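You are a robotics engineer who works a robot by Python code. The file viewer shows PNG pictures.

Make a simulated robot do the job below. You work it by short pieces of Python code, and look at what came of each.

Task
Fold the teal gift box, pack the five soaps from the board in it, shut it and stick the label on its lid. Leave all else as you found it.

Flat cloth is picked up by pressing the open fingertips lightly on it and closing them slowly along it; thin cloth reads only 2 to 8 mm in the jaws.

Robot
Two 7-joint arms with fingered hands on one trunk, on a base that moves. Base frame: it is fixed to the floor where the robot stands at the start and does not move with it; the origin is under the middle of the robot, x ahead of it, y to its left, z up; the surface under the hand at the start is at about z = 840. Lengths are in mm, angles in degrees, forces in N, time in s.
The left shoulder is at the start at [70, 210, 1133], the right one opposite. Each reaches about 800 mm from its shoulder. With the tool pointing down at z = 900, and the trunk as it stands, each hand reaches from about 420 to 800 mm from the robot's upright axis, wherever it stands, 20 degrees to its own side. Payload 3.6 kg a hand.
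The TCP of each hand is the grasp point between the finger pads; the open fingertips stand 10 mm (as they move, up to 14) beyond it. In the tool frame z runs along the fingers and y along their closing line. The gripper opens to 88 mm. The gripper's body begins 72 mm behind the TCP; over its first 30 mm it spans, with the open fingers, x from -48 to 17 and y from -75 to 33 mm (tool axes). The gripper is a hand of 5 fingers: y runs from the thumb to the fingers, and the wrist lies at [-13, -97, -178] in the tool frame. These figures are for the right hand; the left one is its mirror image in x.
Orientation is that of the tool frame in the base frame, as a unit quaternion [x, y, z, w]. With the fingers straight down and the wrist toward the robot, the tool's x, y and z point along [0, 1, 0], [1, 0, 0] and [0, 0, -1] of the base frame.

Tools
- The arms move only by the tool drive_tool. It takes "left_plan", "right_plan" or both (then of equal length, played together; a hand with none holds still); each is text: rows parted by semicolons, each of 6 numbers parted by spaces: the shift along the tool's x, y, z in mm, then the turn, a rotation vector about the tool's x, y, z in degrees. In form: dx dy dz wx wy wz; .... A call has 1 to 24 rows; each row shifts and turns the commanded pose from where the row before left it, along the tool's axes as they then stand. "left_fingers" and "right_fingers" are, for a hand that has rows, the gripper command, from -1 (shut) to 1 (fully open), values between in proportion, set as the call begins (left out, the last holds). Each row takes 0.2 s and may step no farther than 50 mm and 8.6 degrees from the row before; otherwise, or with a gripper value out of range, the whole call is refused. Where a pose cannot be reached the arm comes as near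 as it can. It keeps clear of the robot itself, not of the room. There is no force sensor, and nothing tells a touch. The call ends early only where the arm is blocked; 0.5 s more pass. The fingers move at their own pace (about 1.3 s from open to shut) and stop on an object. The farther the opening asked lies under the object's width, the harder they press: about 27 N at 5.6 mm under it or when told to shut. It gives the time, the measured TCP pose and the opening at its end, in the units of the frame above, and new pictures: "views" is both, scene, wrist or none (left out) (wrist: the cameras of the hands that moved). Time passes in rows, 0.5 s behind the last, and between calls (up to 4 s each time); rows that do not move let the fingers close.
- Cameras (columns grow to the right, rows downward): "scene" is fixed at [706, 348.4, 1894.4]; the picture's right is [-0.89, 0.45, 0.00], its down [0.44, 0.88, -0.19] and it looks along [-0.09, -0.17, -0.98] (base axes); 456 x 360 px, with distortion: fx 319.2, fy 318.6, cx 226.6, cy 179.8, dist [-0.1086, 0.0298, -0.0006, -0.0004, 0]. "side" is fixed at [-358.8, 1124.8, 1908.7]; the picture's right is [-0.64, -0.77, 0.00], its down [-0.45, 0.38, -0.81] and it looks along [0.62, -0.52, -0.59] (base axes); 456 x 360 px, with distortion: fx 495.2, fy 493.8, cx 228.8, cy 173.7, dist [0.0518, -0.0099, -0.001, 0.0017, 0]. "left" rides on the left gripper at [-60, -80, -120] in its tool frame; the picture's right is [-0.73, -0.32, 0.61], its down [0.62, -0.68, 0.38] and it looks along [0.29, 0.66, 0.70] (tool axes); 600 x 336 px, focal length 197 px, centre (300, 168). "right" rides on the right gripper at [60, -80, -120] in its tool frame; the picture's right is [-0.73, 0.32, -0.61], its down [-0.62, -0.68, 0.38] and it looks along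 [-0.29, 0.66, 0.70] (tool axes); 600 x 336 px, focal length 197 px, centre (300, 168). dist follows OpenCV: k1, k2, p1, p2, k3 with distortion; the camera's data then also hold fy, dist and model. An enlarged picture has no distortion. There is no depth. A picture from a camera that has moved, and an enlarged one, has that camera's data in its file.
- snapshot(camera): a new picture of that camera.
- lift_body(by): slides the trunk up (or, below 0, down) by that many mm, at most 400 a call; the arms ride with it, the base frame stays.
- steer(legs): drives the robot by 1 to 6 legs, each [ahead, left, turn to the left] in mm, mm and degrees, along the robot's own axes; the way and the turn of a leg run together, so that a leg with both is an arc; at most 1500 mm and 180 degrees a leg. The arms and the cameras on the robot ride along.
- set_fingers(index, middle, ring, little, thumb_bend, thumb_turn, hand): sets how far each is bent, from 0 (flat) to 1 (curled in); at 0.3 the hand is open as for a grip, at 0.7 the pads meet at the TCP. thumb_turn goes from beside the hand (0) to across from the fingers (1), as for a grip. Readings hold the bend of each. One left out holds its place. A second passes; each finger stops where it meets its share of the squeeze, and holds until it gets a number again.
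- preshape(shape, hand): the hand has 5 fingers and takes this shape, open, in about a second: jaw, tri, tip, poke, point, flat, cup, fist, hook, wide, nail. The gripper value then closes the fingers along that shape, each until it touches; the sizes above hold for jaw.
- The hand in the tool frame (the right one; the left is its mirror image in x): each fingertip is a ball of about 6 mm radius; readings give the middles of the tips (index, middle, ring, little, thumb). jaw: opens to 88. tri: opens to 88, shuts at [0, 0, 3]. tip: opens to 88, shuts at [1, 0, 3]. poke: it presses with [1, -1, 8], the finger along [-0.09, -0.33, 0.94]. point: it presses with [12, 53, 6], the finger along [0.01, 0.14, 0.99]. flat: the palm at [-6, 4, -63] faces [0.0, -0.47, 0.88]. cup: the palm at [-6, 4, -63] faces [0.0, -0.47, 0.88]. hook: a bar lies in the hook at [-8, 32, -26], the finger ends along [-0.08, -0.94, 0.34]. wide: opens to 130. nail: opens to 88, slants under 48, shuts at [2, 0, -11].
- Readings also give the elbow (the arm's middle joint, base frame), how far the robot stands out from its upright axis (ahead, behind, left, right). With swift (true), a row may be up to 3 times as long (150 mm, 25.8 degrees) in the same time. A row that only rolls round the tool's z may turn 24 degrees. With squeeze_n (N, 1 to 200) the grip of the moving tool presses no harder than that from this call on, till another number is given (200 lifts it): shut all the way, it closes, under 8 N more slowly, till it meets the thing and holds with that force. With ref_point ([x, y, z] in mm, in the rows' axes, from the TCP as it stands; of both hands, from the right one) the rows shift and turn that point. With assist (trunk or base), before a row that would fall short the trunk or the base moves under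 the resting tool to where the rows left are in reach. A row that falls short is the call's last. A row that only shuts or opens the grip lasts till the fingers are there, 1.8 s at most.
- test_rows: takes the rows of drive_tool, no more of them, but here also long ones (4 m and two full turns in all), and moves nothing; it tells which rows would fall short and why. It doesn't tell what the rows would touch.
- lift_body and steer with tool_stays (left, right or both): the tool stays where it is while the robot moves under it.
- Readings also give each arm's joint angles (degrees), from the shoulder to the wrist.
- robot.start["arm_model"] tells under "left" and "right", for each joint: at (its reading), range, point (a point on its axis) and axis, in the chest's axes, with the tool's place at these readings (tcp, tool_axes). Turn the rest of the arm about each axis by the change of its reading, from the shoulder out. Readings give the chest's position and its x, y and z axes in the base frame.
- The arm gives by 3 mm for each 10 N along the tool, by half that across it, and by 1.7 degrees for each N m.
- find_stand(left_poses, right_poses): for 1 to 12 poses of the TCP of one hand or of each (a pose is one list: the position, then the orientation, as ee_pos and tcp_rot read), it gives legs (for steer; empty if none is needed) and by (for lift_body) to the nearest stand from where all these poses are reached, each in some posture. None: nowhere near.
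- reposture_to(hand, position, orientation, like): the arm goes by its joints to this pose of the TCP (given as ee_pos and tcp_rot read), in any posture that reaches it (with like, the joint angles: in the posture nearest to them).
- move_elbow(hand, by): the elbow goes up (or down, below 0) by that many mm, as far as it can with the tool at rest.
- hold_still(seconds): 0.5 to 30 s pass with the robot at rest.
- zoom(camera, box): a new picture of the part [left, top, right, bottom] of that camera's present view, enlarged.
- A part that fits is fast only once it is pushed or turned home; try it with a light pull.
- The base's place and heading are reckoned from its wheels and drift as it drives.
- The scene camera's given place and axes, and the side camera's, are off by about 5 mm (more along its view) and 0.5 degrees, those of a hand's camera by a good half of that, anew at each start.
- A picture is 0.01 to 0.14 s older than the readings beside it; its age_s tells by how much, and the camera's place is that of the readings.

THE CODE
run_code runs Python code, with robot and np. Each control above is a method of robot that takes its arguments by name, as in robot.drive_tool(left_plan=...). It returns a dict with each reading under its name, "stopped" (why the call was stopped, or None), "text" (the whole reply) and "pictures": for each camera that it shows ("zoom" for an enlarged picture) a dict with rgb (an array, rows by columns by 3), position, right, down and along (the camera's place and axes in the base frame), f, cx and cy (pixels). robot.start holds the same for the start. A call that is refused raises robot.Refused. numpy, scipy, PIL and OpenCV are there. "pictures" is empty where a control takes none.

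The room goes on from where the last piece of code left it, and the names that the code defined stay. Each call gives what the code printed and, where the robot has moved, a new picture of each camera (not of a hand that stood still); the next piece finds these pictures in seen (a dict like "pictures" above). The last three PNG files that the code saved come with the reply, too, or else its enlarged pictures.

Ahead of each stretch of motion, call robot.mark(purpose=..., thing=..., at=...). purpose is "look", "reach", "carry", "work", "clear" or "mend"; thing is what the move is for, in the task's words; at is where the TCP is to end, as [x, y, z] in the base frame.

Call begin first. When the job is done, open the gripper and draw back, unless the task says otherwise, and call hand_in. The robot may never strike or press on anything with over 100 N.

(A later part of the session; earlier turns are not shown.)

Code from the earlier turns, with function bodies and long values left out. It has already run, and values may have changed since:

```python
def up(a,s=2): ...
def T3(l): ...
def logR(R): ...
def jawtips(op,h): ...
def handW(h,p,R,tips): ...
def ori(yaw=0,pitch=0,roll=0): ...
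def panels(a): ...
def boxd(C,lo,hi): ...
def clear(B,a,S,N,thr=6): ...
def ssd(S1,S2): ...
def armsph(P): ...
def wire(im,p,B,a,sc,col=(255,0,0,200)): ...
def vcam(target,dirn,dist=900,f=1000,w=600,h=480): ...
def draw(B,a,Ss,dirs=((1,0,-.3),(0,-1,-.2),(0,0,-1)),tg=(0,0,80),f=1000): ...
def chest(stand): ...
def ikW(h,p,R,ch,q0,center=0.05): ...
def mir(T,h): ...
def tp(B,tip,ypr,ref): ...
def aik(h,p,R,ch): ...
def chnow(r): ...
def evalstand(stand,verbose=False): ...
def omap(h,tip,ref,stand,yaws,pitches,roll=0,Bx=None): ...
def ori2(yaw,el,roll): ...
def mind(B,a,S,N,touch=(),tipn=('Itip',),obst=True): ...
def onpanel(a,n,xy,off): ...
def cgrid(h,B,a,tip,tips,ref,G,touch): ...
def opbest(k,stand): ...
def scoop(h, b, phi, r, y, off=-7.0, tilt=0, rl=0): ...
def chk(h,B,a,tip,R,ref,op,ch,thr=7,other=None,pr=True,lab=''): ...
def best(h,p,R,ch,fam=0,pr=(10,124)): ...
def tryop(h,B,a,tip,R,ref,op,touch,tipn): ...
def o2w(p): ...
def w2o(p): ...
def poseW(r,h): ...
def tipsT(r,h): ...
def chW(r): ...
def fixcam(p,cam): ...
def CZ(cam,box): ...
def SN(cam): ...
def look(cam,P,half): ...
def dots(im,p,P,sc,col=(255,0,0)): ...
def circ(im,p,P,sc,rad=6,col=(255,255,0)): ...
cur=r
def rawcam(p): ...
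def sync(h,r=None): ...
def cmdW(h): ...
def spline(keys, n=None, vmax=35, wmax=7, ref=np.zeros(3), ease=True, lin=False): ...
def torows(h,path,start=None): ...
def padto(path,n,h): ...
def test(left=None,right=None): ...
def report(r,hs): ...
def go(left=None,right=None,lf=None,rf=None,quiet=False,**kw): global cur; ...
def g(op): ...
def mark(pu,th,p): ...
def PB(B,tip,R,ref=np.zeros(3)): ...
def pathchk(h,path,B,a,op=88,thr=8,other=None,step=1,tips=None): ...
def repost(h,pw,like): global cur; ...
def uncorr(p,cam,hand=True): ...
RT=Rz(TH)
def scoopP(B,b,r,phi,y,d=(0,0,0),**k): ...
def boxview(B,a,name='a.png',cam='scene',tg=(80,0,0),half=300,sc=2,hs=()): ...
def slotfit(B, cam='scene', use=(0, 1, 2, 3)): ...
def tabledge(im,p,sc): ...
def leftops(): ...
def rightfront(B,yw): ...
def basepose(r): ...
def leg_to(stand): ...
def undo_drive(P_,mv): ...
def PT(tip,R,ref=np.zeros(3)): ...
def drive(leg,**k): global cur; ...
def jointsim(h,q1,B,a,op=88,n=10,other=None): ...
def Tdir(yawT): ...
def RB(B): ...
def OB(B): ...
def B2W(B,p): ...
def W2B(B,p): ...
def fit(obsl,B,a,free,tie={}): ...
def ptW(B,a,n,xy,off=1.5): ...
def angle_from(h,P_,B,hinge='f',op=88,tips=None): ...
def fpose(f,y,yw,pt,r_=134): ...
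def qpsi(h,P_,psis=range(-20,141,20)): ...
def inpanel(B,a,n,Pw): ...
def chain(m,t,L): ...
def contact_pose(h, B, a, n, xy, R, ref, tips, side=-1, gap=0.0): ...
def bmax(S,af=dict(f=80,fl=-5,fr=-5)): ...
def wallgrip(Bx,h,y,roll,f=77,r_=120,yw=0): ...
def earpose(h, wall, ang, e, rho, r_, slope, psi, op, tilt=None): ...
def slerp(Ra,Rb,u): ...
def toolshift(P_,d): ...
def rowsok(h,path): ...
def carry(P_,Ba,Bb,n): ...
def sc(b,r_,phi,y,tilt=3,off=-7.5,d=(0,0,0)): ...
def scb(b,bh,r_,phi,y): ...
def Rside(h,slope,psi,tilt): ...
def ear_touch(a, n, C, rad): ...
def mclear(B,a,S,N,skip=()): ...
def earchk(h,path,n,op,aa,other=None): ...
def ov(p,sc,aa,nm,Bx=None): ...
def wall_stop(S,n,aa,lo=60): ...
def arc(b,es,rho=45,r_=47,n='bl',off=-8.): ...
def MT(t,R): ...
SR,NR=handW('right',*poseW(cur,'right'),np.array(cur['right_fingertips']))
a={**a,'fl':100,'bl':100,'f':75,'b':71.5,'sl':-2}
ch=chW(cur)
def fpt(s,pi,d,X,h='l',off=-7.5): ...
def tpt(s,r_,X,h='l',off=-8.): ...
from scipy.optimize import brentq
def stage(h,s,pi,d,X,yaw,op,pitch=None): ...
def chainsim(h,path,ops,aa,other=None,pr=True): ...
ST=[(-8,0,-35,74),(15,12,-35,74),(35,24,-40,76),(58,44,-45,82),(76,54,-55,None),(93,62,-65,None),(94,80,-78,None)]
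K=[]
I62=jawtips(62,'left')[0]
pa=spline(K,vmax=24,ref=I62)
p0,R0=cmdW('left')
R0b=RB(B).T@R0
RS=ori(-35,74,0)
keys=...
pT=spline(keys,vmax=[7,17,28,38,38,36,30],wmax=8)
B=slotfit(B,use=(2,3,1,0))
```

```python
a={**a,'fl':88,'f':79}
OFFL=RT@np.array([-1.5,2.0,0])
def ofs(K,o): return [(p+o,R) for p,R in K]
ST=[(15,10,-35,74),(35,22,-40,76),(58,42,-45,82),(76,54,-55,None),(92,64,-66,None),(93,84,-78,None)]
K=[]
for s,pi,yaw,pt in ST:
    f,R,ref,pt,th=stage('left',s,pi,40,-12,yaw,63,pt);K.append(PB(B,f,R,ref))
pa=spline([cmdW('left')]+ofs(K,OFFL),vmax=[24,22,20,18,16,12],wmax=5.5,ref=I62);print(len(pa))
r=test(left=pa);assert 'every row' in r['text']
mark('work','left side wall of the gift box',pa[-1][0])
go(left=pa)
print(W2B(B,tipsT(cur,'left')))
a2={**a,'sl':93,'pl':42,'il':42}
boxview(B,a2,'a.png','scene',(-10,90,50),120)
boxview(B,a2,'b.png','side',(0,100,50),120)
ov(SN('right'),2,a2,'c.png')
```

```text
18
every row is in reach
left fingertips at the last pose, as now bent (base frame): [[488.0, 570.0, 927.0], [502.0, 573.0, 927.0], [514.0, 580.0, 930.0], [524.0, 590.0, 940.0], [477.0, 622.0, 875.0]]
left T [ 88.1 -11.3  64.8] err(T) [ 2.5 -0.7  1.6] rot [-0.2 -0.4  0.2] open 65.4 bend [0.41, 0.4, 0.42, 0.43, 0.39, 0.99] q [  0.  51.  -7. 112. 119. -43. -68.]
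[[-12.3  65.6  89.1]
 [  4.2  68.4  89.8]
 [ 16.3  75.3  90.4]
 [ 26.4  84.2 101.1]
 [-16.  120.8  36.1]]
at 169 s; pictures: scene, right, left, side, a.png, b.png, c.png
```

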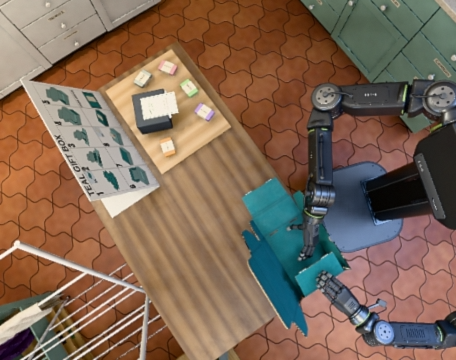

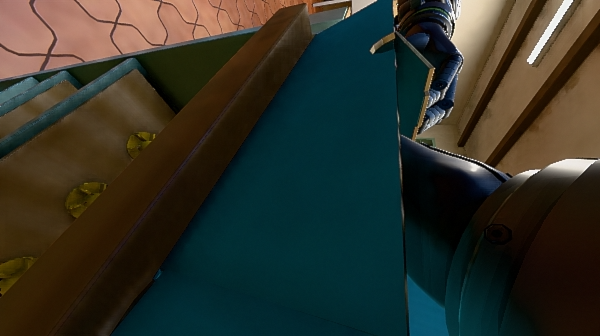

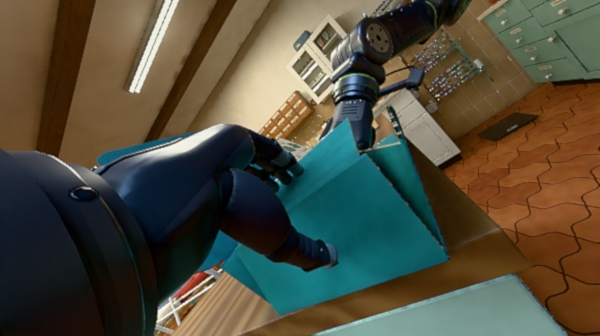

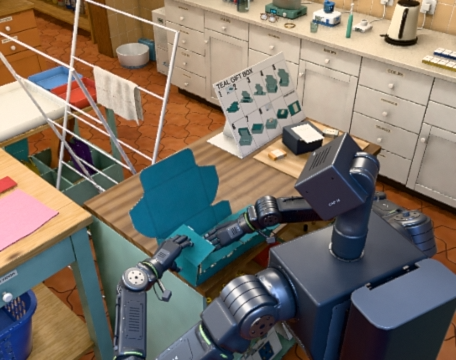

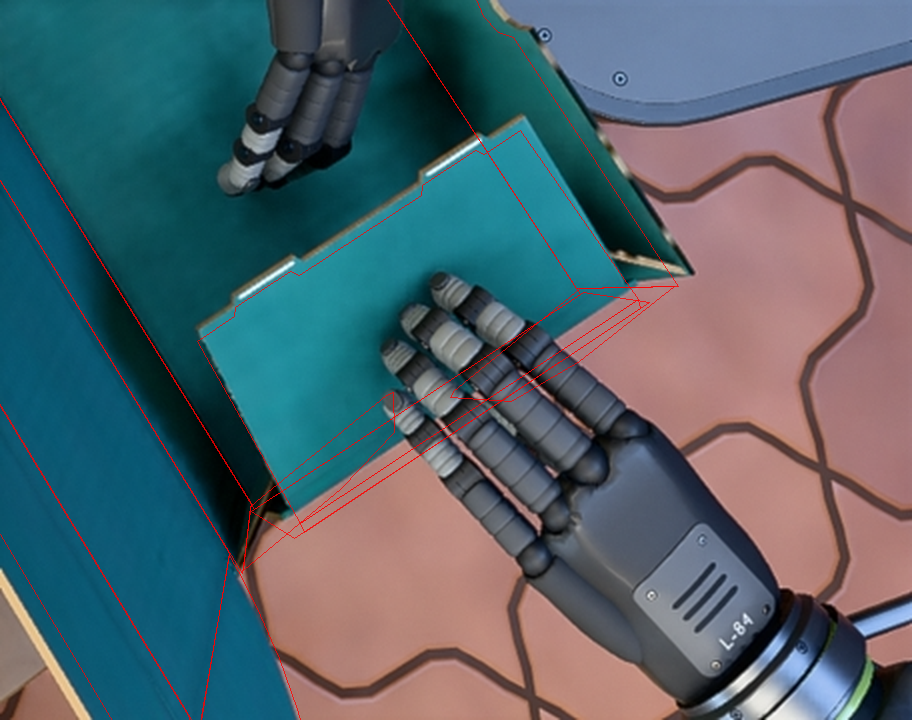

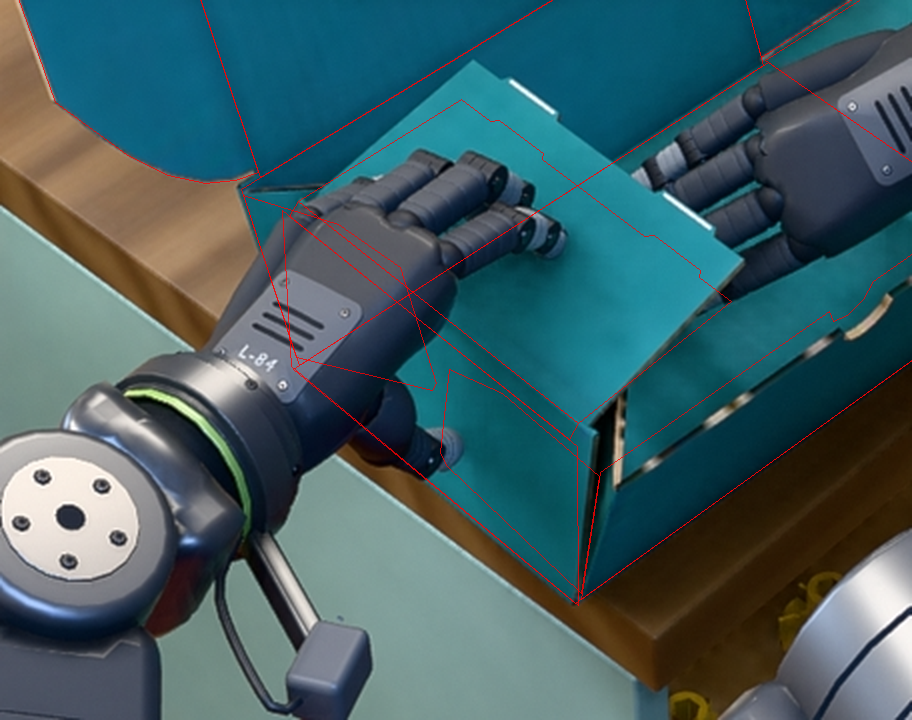

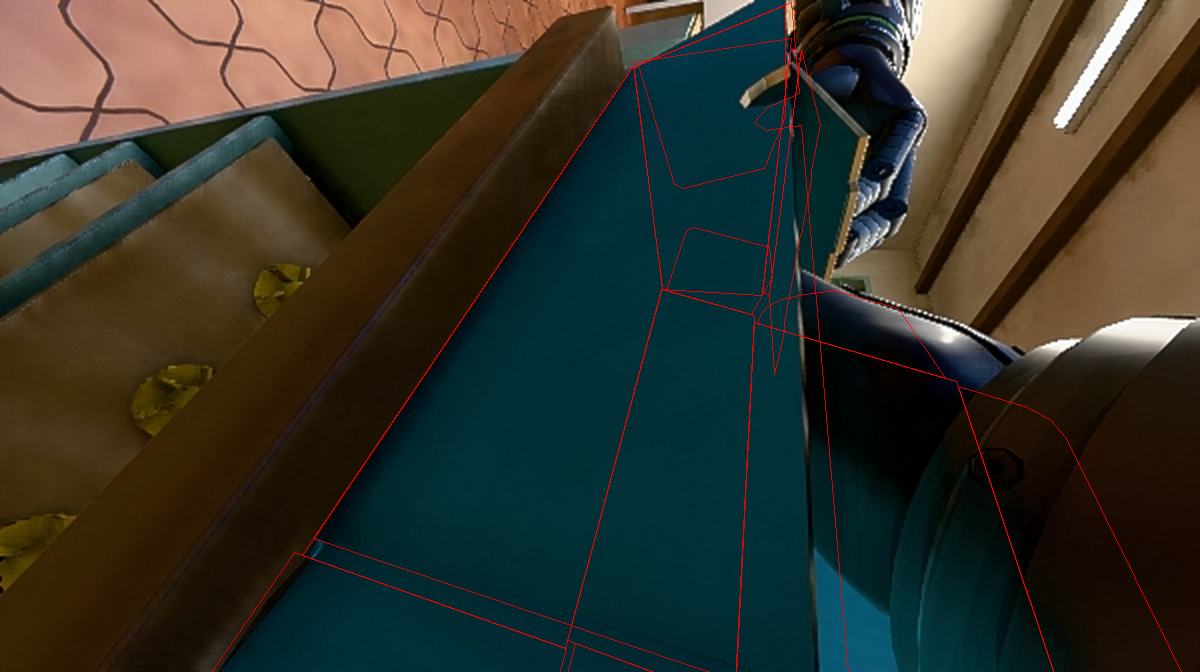

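```python
pS=look('scene',B2W(B,(-10,90,50)),120);pD=look('side',B2W(B,(0,100,50)),120)
obs=[(pS,2,'il',(-68.5,261,-1.5),(527,117)),(pS,2,'il',(68.5,261,-1.5),(198,331)),
(pD,2,'il',(-68.5,261,-1.5),(741,258)),(pD,2,'il',(68.5,261,-1.5),(473,61)),
(pD,2,'sl',(-75.5,185.5,-1.5),(594,432)),(pS,2,'sl',(-75.5,185.5,-1.5),(631,285)),(pS,2,'sl',(75.5,185.5,-1.5),(286,520)),
(pD,2,'f',(-145.5,111,0),(619,484)),(pS,2,'f',(-145.5,111,0),(692,273)),
(pD,2,'b',(146,111,0),(242,180))]
_,a3=fit(obs,B,{**a2,'sl':100,'pl':35,'il':35},['sl','pl','f','b'],tie={'il':'pl'})
a3['fl']=105;a3['bl']=108
ov(pS,2,a3,'a.png');
p=look('side',B2W(B,(-70,105,45)),55);ov(p,2,a3,'b.png')
p=look('scene',B2W(B,(70,105,55)),55);ov(p,2,a3,'c.png')
```

```text
fit [  94.9 -107.6   -3.1] {'sl': 100.0, 'pl': 32.4, 'f': 73.1, 'b': 70.0} res [0.6 0.1 0.9 0.7 1.4 2.1 1.3 1.8 0.8 2.9]
at 173 s; pictures: a.png, b.png, c.png
```

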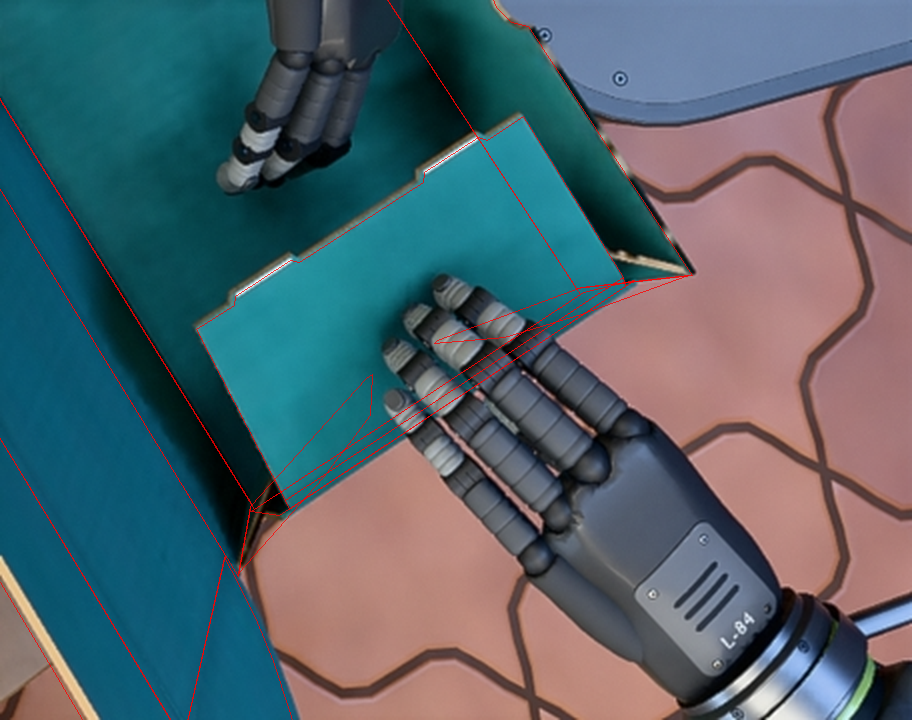

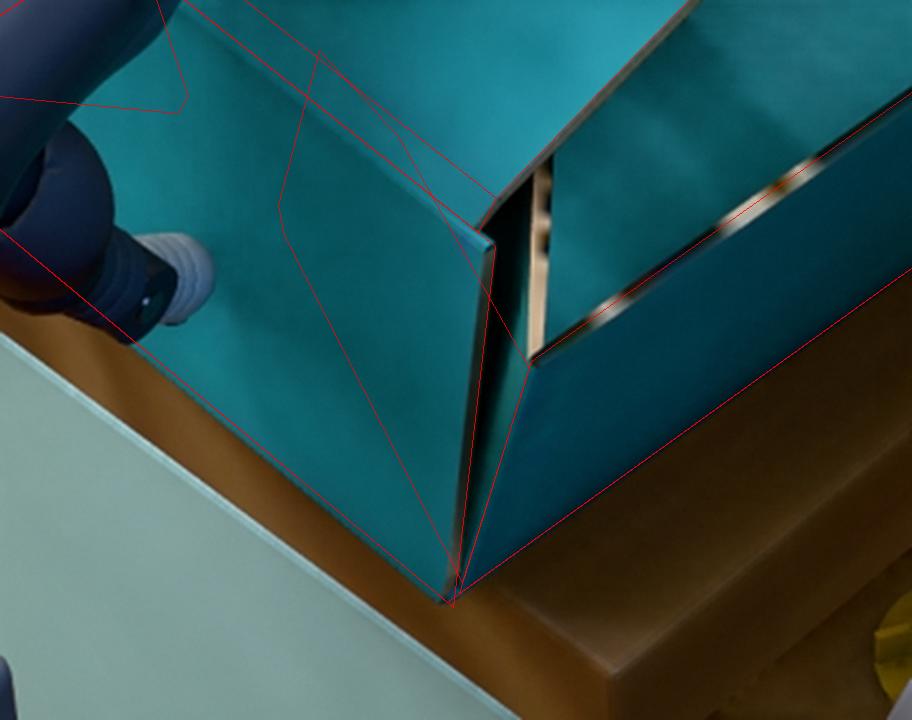

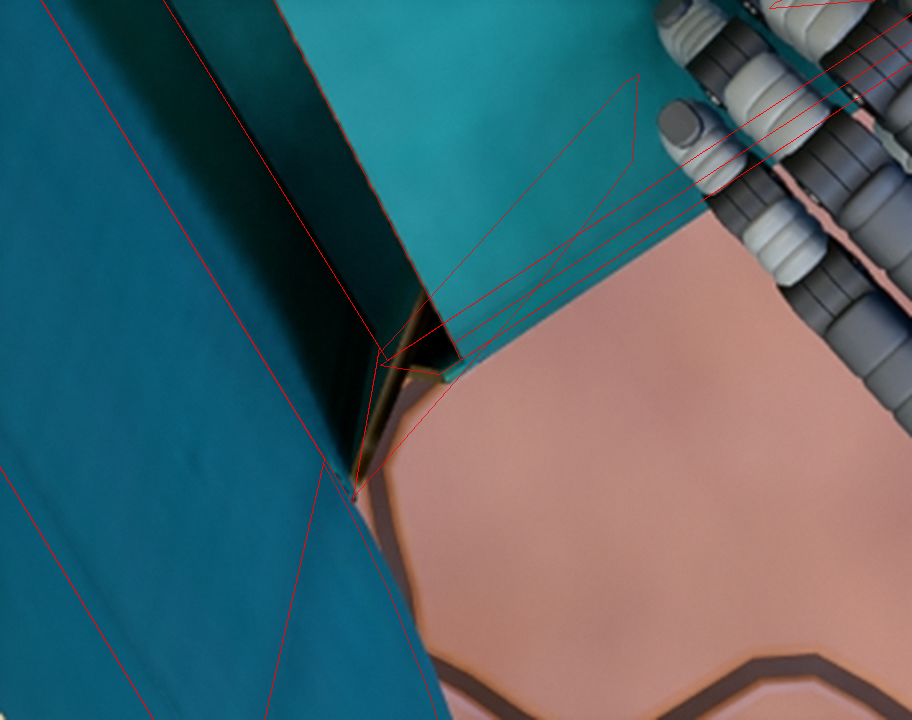

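```python
f,R,ref,pt,th=stage('left',90,76,35,-12,-83,59);print(f,pt,th,f+R@(jawtips(59,'left')[4]-ref))
K=ofs([PB(B,f,R,ref)],OFFL)
pa=spline([cmdW('left')]+K,n=3)
go(left=pa,lf=g(59))
print(W2B(B,tipsT(cur,'left')))
a3={**a,'sl':90,'pl':38,'il':38,'f':78}
pS=look('scene',B2W(B,(-10,90,50)),120);pD=look('side',B2W(B,(0,100,50)),120)
ov(pS,2,a3,'a.png');ov(pD,2,a3,'b.png')
```

```text
[-12.   77.7  94. ] 52.49096404732835 (-12, 37, np.float64(-0.0)) [-12.3 121.5  38.3]
left T [90.2 -5.8 68.3] err(T) [ 1.2 -1.8  0.5] rot [-0.3 -0.2 -0.2] open 57.5 bend [0.42, 0.42, 0.43, 0.43, 0.46, 0.99] q [  1.  44.  -3. 104. 128. -55. -78.]
[[-11.7  76.2  94.8]
 [  1.4  77.1  95.7]
 [ 15.6  81.9  96.3]
 [ 27.8  91.1 105.8]
 [-12.2 121.2  38.7]]
at 177 s; pictures: scene, left, side, a.png, b.png
```

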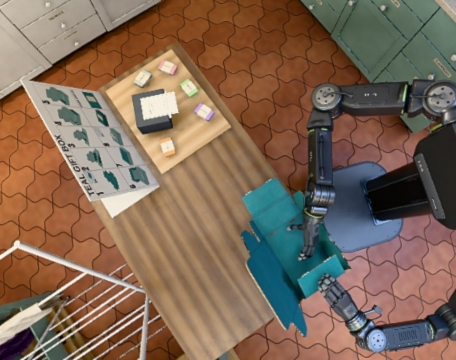

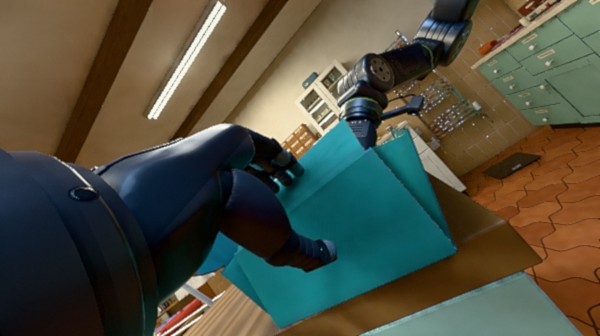

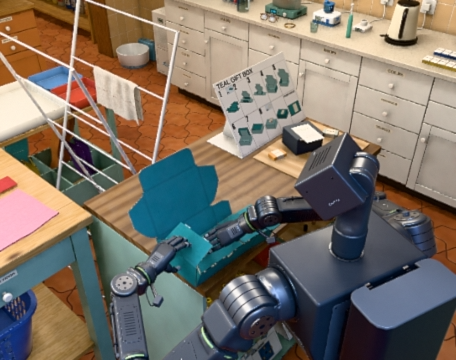

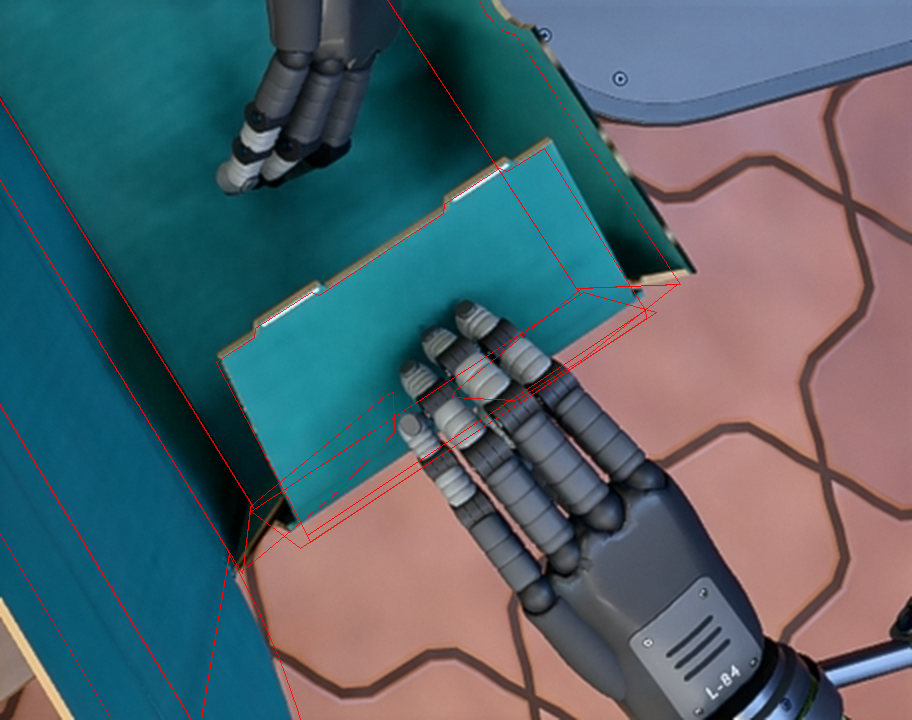

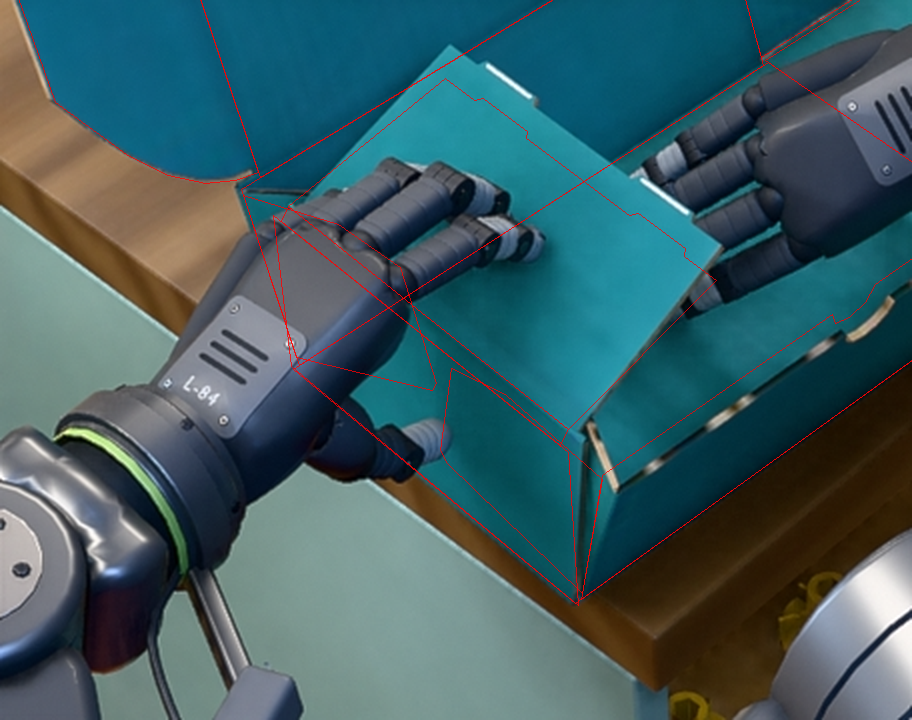

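```python
obs=[(pS,2,'il',(-68.5,261,-1.5),(553,143)),(pS,2,'il',(68.5,261,-1.5),(221,358)),
(pD,2,'il',(-68.5,261,-1.5),(721,244)),(pD,2,'il',(68.5,261,-1.5),(450,45)),
(pD,2,'sl',(-75.5,185.5,-1.5),(581,437)),(pS,2,'sl',(-75.5,185.5,-1.5),(641,296)),(pS,2,'sl',(75.5,185.5,-1.5),(291,532)),
(pD,2,'f',(-145.5,111,0),(617,490)),(pS,2,'f',(-145.5,111,0),(693,272))]
_,a3=fit(obs,B,a3,['sl','pl','il','f'])
_,a3=fit(obs,B,a3,['sl','pl','f'],tie={'il':'pl'})
a3['fl']=108;a3['bl']=112;a3['b']=70
TL=tipsT(cur,'left')
p=look('side',B2W(B,(-45,110,55)),60);circ(wire(up(p['rgb'],2),p,B,a3,2),p,TL,2).save('a.png')
p=look('scene',B2W(B,(0,100,75)),80);circ(wire(up(p['rgb'],2),p,B,a3,2),p,TL,2).save('b.png')
p=CZ('left',[200,100,480,300]);circ(wire(up(p['rgb'],1.6),p,B,a3,1.6),p,TL,1.6).save('c.png')
```

```text
fit [  94.9 -107.6   -3.1] {'sl': 96.5, 'pl': 35.5, 'il': 22.4, 'f': 72.4} res [0.2 0.4 0.5 0.3 2.  1.3 0.5 0.2 0.8]
fit [  94.9 -107.6   -3.1] {'sl': 96.6, 'pl': 29.2, 'f': 72.4} res [0.2 0.5 0.6 0.3 2.  1.3 0.6 0.2 0.8]
at 180 s; pictures: a.png, b.png, c.png
```

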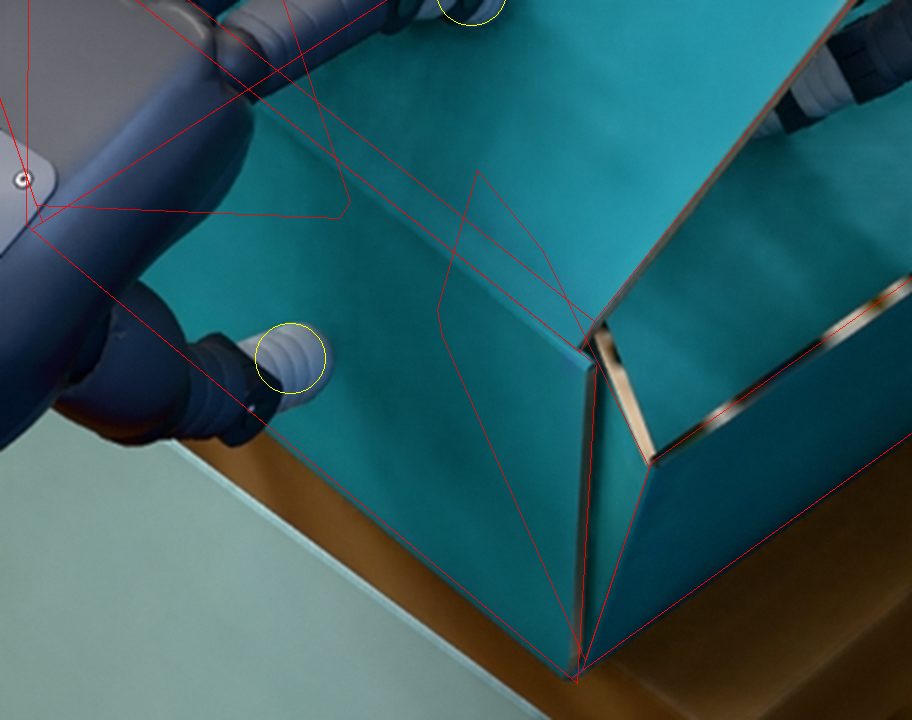

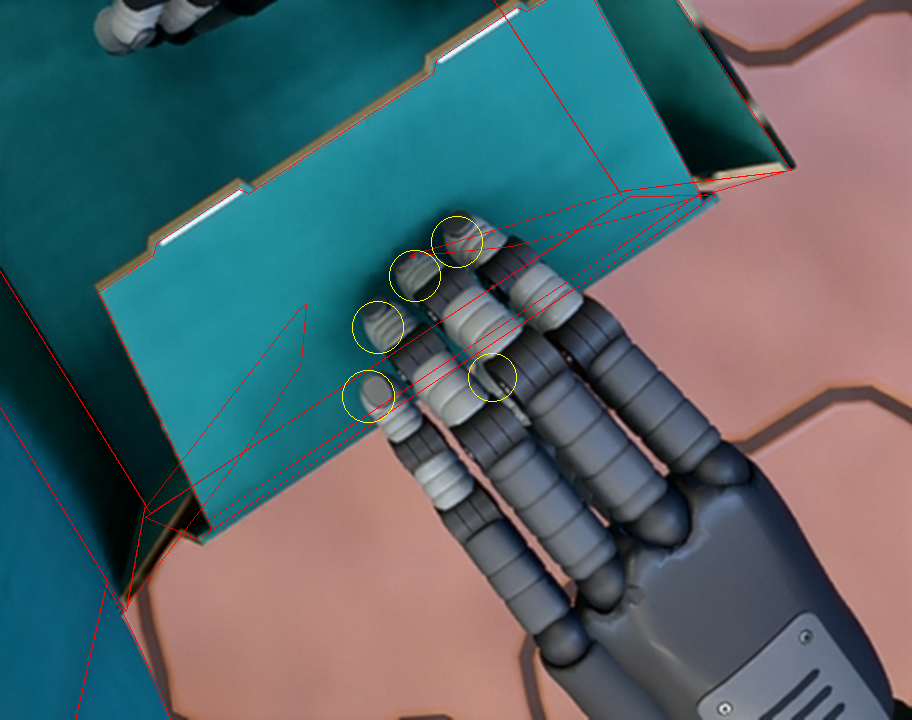

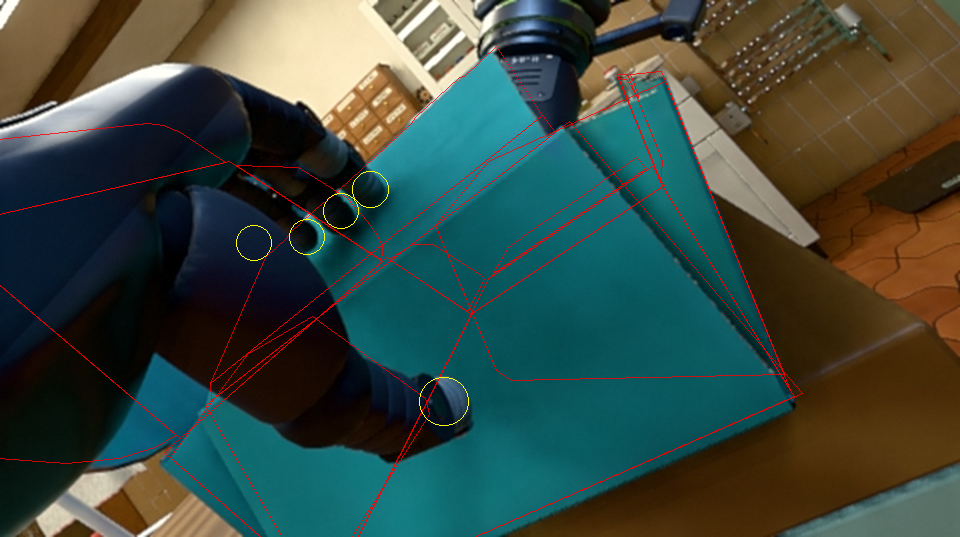

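```python
print(inpanel(B,a3,'il',TL[0]),inpanel(B,a3,'il',TL[1]),inpanel(B,a3,'sl',TL[4]),cur['left_fingertips'])
K=[]
for s,pi,yaw in [(94,80,-85),(93.5,100,-87),(93,122,-88)]:
    f=fpt(s,pi,31,-12);T=jawtips(58,'left')
    pt=brentq(lambda p:(f+ori(yaw,p,0)@(T[4]-T[0]))[1]-122,10,80);R=ori(yaw,pt,0)
    K.append(PB(B,f,R,T[0]));S,N=handW('left',*K[-1],T)
    print(s,pi,round(pt),f.round(),(f+R@(T[4]-T[0])).round(),mclear(B,{**a3,'sl':s,'pl':pi/2,'il':pi/2,'fl':95,'bl':95,'f':84,'b':84},S,N)[:5])
pa=spline([cmdW('left')]+ofs(K,OFFL),vmax=7,ref=T[0]);print(len(pa))
r=test(left=pa);assert 'every row' in r['text']
go(left=pa)
print(W2B(B,tipsT(cur,'left')))
a3={**a3,'sl':93,'pl':61,'il':61,'f':80,'b':80,'fl':95,'bl':95}
pS=look('scene',B2W(B,(-10,90,50)),120);pD=look('side',B2W(B,(0,100,50)),120)
ov(pS,2,a3,'a.png');ov(pD,2,a3,'b.png')
```

```text
[-11.7 221.9  -4.5] [  1.4 221.4  -5.6] [-12.2 149.6 -11.9] [[-4.4, 36.2, 3.7], [8.7, 37.2, 3.7], [23.4, 35.8, 0.9], [36.6, 38.7, -10.9], [0.3, -35.6, 2.0]]
94 80 48 [-12.  74.  88.] [-11. 122.  37.] [(-0.0, 'il:Itip'), (2.5, 'sl:Ttip'), (8.2, 'fl:Ttip'), (17.2, 'bl:Ttip'), (18.6, 'pl:Ltip')]
93.5 100 45 [-12.  72.  77.] [-10. 122.  28.] [(-0.0, 'il:Itip'), (1.6, 'sl:Ttip'), (8.3, 'fl:Ttip'), (14.0, 'pl:Ltip'), (15.3, 'bl:Ttip')]
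93 122 48 [-12.  75.  64.] [ -9. 122.  13.] [(0.0, 'il:Itip'), (0.6, 'sl:Ttip'), (5.3, 'pl:Lmid'), (5.9, 'base:Ttip'), (8.2, 'fl:Ttip')]
5
every row is in reach
left fingertips at the last pose, as now bent (base frame): [[487.0, 578.0, 905.0], [501.0, 580.0, 905.0], [515.0, 583.0, 908.0], [527.0, 592.0, 917.0], [486.0, 627.0, 853.0]]
left T [92.2 -4.7 52.8] err(T) [ 1.3  1.  12.3] rot [-2.1 -0.9 -0. ] open 64.6 bend [0.37, 0.35, 0.39, 0.43, 0.43, 0.99] q [  6.  44.  -7.  99. 127. -61. -80.]
[[-12.7  73.1  85.1]
 [  2.6  72.8  86.4]
 [ 15.5  76.6  84.4]
 [ 28.5  87.4  89.9]
 [ -8.4 123.9  24.2]]
at 185 s; pictures: scene, left, side, a.png, b.png
```

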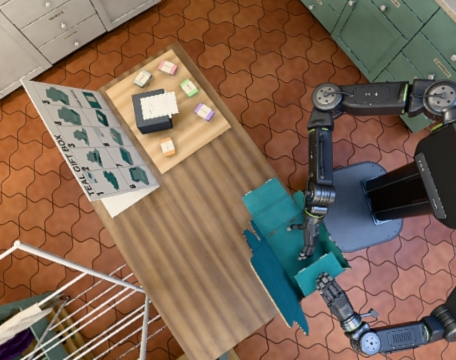

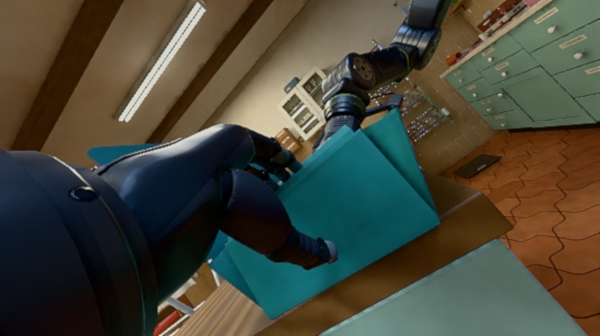

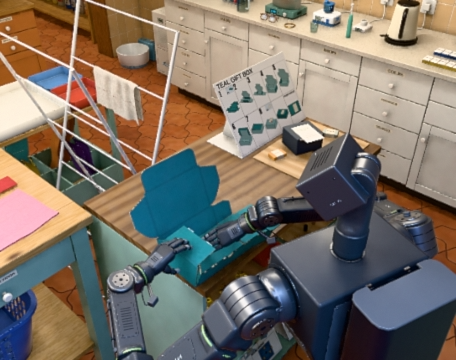

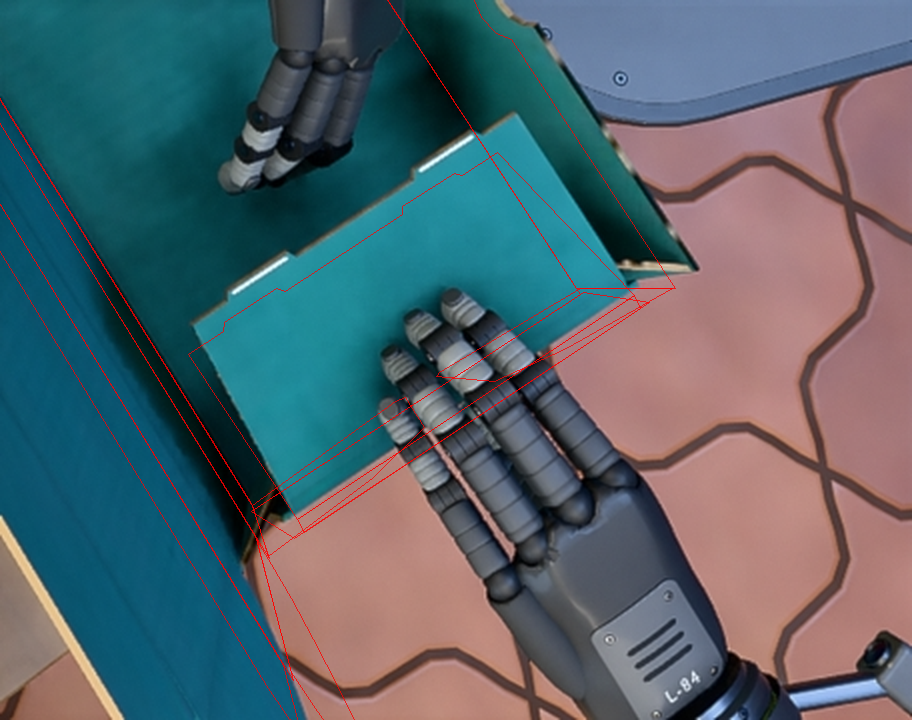

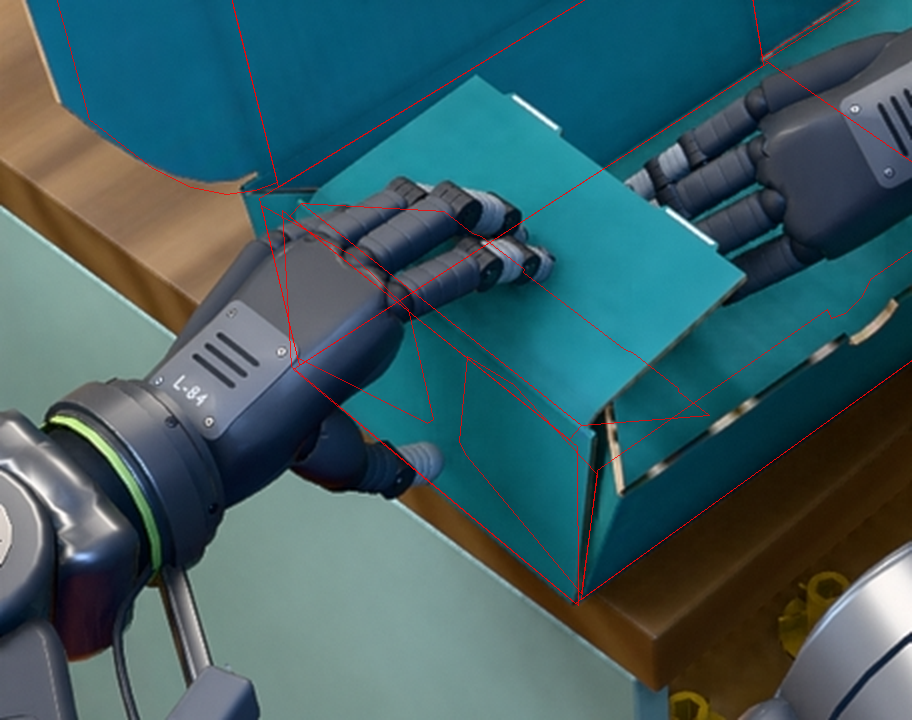

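```python
p0,R0=cmdW('left')
pa=[(p0+[0,0,z],R0) for z in (6,12)]
mark('mend','left inner wall of the gift box',pa[-1][0])
go(left=pa)
print(W2B(B,tipsT(cur,'left')))
pS=look('scene',B2W(B,(-10,90,50)),120);pD=look('side',B2W(B,(0,100,50)),120)
a3={**a,'sl':97,'pl':40,'il':40,'f':71,'b':70,'fl':115,'bl':118}
ov(pS,2,a3,'a.png');ov(pD,2,a3,'b.png')
```

```text
left T [92.6 -9.5 61.5] err(T) [ 1.7 -3.8  9. ] rot [-1.2 -0.6  0.1] open 57.9 bend [0.47, 0.46, 0.48, 0.43, 0.42, 0.99] q [  7.  45.  -7. 100. 126. -60. -77.]
[[-11.5  74.7  83.1]
 [  2.6  74.4  85. ]
 [ 15.   78.7  84.7]
 [ 29.3  82.1  98.1]
 [ -7.9 118.8  32. ]]
at 187 s; pictures: scene, left, side, a.png, b.png
```

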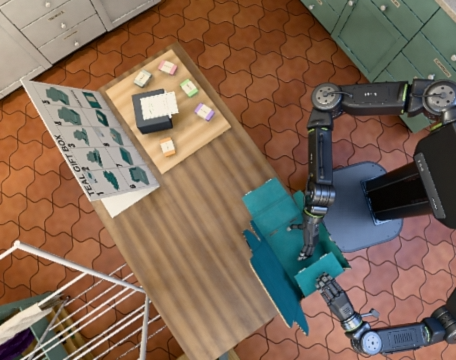

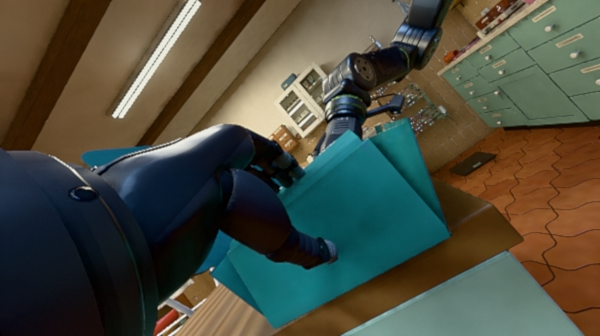

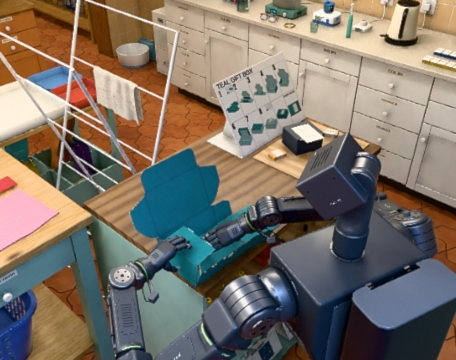

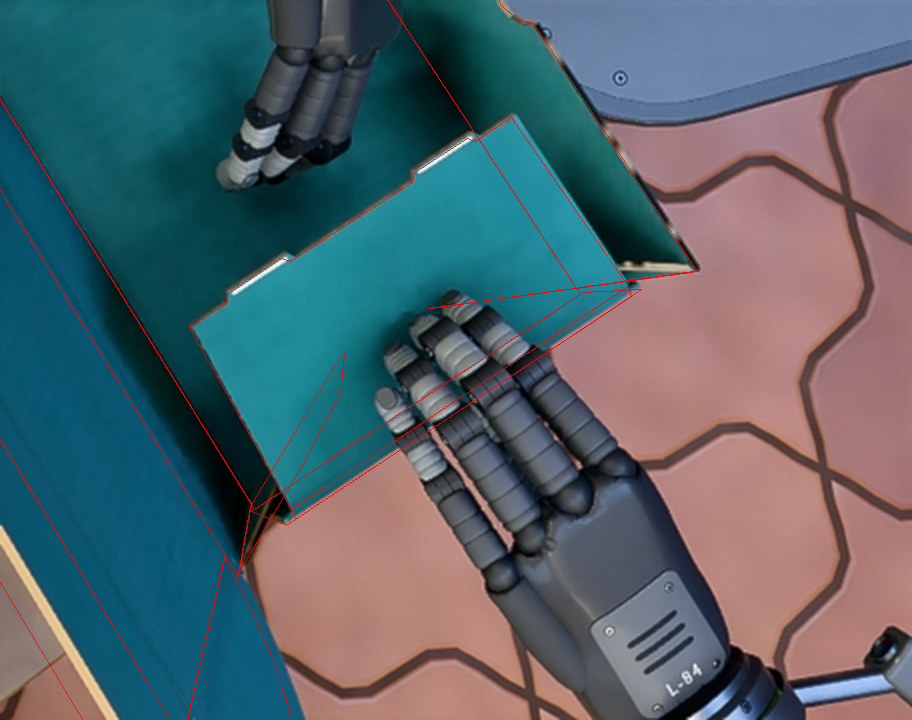

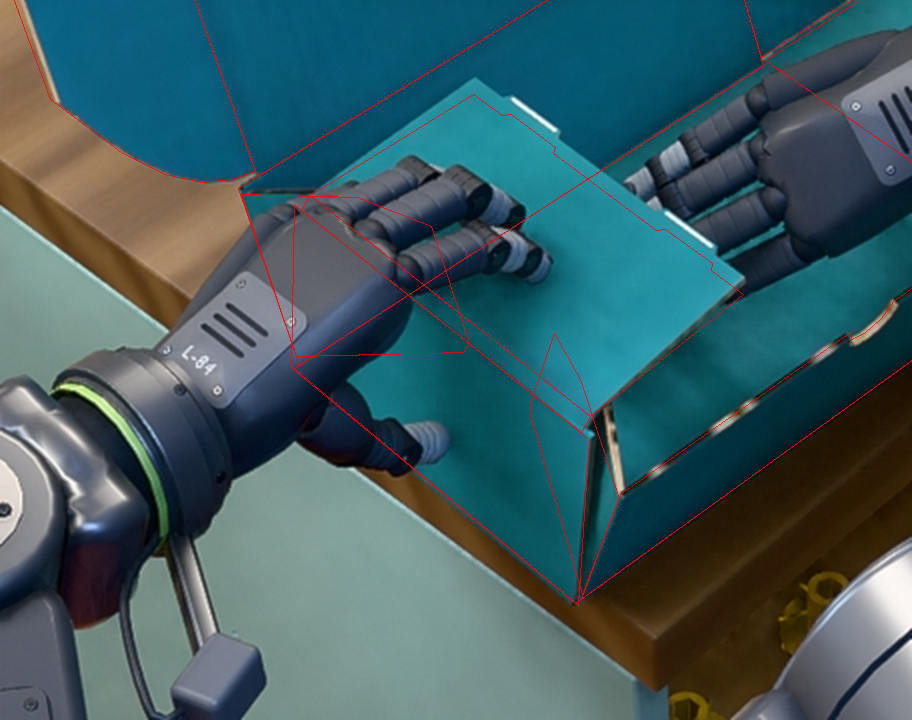

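```python
a3={**a3,'pl':37,'il':37};a=dict(a3)
def earposes(h,Bx,b=72,f=72):
    k=h[0];out={}
    R=Rside(h,8,2,5);ref=jawtips(60,h)[4]
    out['b']=[PB(Bx,t,R,ref) for t in arc(b,[-15,30,90,140,168],n='b'+k)]
    R=Rside(h,7,0,-5);ref=jawtips(64,h)[1]
    out['f']=[PB(Bx,t,R,ref) for t in arc(f,[-30,30,90,140,168],n='f'+k,r_=40)]
    return out
EP=earposes('right',B)
PLs=[poseW(cur,'left'),PB(B,(-8,111,40),ori(-90,10,0))]
TD=PB(B,(0,-111,78),ori(0,0,0))
for st in [(-408,-32,-20),(-408,-100,-20),(-408,-100,-10),(-380,-120,-10),(-380,-120,0),(-400,-150,0),(-360,-80,0),(-380,-60,5),(-400,-100,5)]:
    c=chest([*st,1131])
    print(st,'b',[round(best('right',*P_,c,pr=(0,130))[0]) for P_ in EP['b']],'f',[round(best('right',*P_,c,pr=(0,130))[0]) for P_ in EP['f']],'td',round(best('right',*TD,c)[0]),'L',[round(best('left',*P_,c,pr=(0,130))[0]) for P_ in PLs])
print(cur['text'])
```

```text
(-408, -32, -20) b [-99, 30, 40, 40, 36] f [34, 39, 41, 37, 33] td 28 L [27, 36]
(-408, -100, -20) b [25, 37, 41, 38, 33] f [28, 33, 36, 34, 31] td 26 L [18, 35]
(-408, -100, -10) b [39, 43, 51, 50, 46] f [22, 27, 29, 26, 24] td 23 L [19, 33]
(-380, -120, -10) b [45, 49, 54, 54, 51] f [17, 21, 23, 21, 19] td 22 L [18, 34]
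(-380, -120, 0) b [47, 50, 45, 47, 52] f [13, 16, 17, 15, 14] td 17 L [18, 32]
(-400, -150, 0) b [49, 53, 49, 52, 57] f [14, 17, 19, 18, 17] td 19 L [13, 27]
(-360, -80, 0) b [43, 47, 43, 44, 48] f [15, 17, 17, 14, 12] td 11 L [24, 37]
(-380, -60, 5) b [39, 43, 45, 46, 50] f [17, 20, 19, 16, 14] td 11 L [23, 34]
(-400, -100, 5) b [44, 46, 47, 48, 53] f [15, 19, 19, 16, 15] td 15 L [17, 29]
t: 186.0
left_ee_pos: [489.2, 601.7, 902.1]
left_tcp_rot: [0.908, 0.057, 0.03, 0.415]
left_opening: 57.9
left_shape: jaw
left_bend: [0.47, 0.46, 0.48, 0.43, 0.42, 0.99]
left_fingertips: [[-4.6, 31.4, 3.2], [9.5, 33.3, 2.6], [22.1, 30.5, 0.0], [36.6, 38.7, -10.9], [0.3, -36.0, 3.4]]
left_joint angles: [7.0, 45.3, -7.1, 100.5, 126.5, -60.0, -77.3]
left_elbow: [205.9, 901.5, 918.2]
right_ee_pos: [506.7, 461.9, 852.3]
right_tcp_rot: [0.007, 0.944, 0.019, 0.33]
right_opening: 74.7
right_shape: jaw
right_bend: [0.33, 0.31, 0.3, 0.3, 0.38, 0.98]
right_fingertips: [[4.8, 47.7, 3.2], [-10.5, 48.8, 2.9], [-23.3, 51.8, 0.3], [-36.0, 47.6, -16.4], [-0.5, -47.6, -0.2]]
right_joint angles: [58.6, 28.4, -77.1, 104.0, 52.2, -41.2, -37.8]
right_elbow: [239.1, 120.4, 989.7]
left joints allow a turn about the tool's z of: [110.0, -50.0]
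trunk travel left (down, up): [-667.0, 273.0]
robot x, y, heading: [-3.2, 506.9, -11.4]
stands out: [531.0, 267.0, 497.0, 397.0]
chest position: [-4.9, 506.3, 1130.7]
chest axes: [[0.9804, -0.1972, 0.0012], [0.1972, 0.9804, 0.001], [-0.0014, -0.0008, 1.0]]
at 187 s; pictures: none, as the robot has not moved
```

```python
a={**a,'fr':-7,'br':0,'sr':0}
OFFR=RT@np.array([0.,0,0])
SL_,NL_=handW('left',*poseW(cur,'left'),np.array(cur['left_fingertips']))
RE=Rside('right',9,2,7);RE0=Rside('right',10,16,7);TH60=jawtips(60,'right')[4]
print([round(best('right',*PB(B,(110,-168,47),Rside('right',10,ps,7),TH60),ch,pr=(0,130))[0]) for ps in (4,8,12,16,20,25)])
pc,Rc=cmdW('right');Rb=RB(B).T@Rc;print(W2B(B,pc))
def TT(t,R): return PB(B,t,R,TH60)
keys=[(pc,Rc),(pc+RB(B)@[-4,0,22],Rc),PB(B,(-2,-70,75),slerp(Rb,RE0,.2)),PB(B,(15,-150,100),slerp(Rb,RE0,.55)),TT((45,-203,72),slerp(Rb,RE0,.86)),TT((98,-200,52),RE0),TT((111,-182,47),RE0),TT((110,-163,45),RE0)]
pT=spline(keys,vmax=[12,30,35,35,26,20,14],wmax=8)
pathchk('right',pT,B,a,op=60,thr=14,other=SL_)
pts=arc(73,[15,35,55,75,92,110],n='br',rho=45,r_=44);print(np.round(pts))
keys=[pT[-1],TT((99,-158,44),RE0)]+[TT(t,slerp(RE0,RE,u)) for t,u in zip(pts,(.2,.45,.7,.9,1,1))]
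pE=spline(keys,vmax=13,ref=TH60)
earchk('right',pE,'br',60,{**a,'b':73},SL_)
r=test(right=pT+pE)
```

```text
[-99, 25, 37, 41, 44, 47]
[  1.3 -44.1   4.3]
0 [ -1. -44.  11.] m 42 76.0 ['base:Itip -2', 'f:ring 13', 'table:Itip 1'] 67
1 [ -2. -44.  19.] m 40 76.0 ['base:Itip 6', 'table:Itip 9'] 64
2 [ -3. -44.  28.] m 40 76.0 [] 61
3 [ -3. -47.  38.] m 39 76.0 [] 61
4 [ -3. -52.  50.] m 39 76.0 [] 67
5 [ -2. -59.  62.] m 40 76.0 [] 78
6 [ -2. -66.  72.] m 40 72.0 [] 91
7 [ -2. -74.  78.] m 41 72.0 [] 101
8 [ -1. -84.  83.] m 42 72.0 [] 113
9 [  1. -95.  88.] m 43 72.0 [] 127
10 [   3. -107.   92.] m 45 72.0 [] 143
11 [   5. -119.   96.] m 46 76.0 [] 159
12 [   8. -132.   98.] m 48 76.0 [] 174
13 [  12. -143.  100.] m 50 76.0 [] 190
14 [  17. -154.  100.] m 50 76.0 [] 204
15 [  23. -165.   99.] m 48 72.0 [] 219
16 [  32. -177.   96.] m 45 68.0 [] 236
17 [  42. -189.   92.] m 45 68.0 [] 253
18 [  54. -198.   88.] m 44 64.0 [] 260
19 [  67. -205.   83.] m 43 64.0 [] 265
20 [  80. -209.   77.] m 44 60.0 [] 268
21 [  96. -210.   69.] m 43 56.0 [] 270
22 [ 114. -211.   58.] m 43 52.0 [] 274
23 [ 129. -212.   50.] m 43 52.0 ['br:Ttip 11', 'table:Ltip 8'] 278
24 [ 140. -206.   45.] m 41 48.0 ['br:Ttip 11', 'table:Ltip 3'] 276
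25 [ 145. -192.   43.] m 40 52.0 ['br:Ttip 11', 'table:Ltip 1'] 266
26 [ 146. -183.   42.] m 40 52.0 ['br:Tmid 10', 'table:Ltip -1'] 258
27 [ 144. -175.   41.] m 40 52.0 ['br:Tmid 7', 'table:Ltip -1'] 250
[[  83. -157.   45.]
 [  68. -152.   49.]
 [  56. -143.   53.]
 [  47. -130.   56.]
 [  44. -117.   57.]
 [  44. -103.   57.]]
0 [ 134. -170.   40.] ear 0 m 42 [(-2.1, 'table:Ltip'), (0.5, 'br:Tmid'), (17.1, 'ir:palm')] 242
1 [ 122. -167.   40.] ear 11 m 44 [(-2.0, 'table:Ltip'), (0.7, 'br:Tmid'), (13.7, 'ir:palm')] 237
2 [ 109. -163.   43.] ear 28 m 44 [(0.4, 'table:Ltip'), (0.5, 'br:Ttip'), (12.4, 'ir:palm')] 230
3 [  97. -155.   47.] ear 46 m 42 [(0.5, 'br:Ttip'), (4.2, 'table:Ltip'), (12.8, 'ir:palm')] 220
4 [  88. -143.   50.] ear 64 m 40 [(0.3, 'br:Ttip'), (7.0, 'table:Ltip'), (12.8, 'ir:palm')] 208
5 [  82. -130.   52.] ear 82 m 39 [(0.7, 'br:Ttip'), (8.8, 'table:Ltip'), (12.8, 'ir:palm')] 194
6 [  80. -117.   53.] ear 97 m 40 [(0.0, 'br:Ttip'), (9.3, 'table:Ltip'), (12.7, 'ir:palm')] 182
7 [  80. -106.   53.] ear 111 m 41 [(0.3, 'br:Ttip'), (9.3, 'table:Ltip'), (11.1, 'sr:palm')] 171
every row is in reach
right fingertips at the last pose, as now bent (base frame): [[639.0, 413.0, 891.0], [641.0, 410.0, 876.0], [641.0, 405.0, 863.0], [638.0, 387.0, 853.0], [546.0, 404.0, 896.0]]
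at 189 s; pictures: scene, side
```

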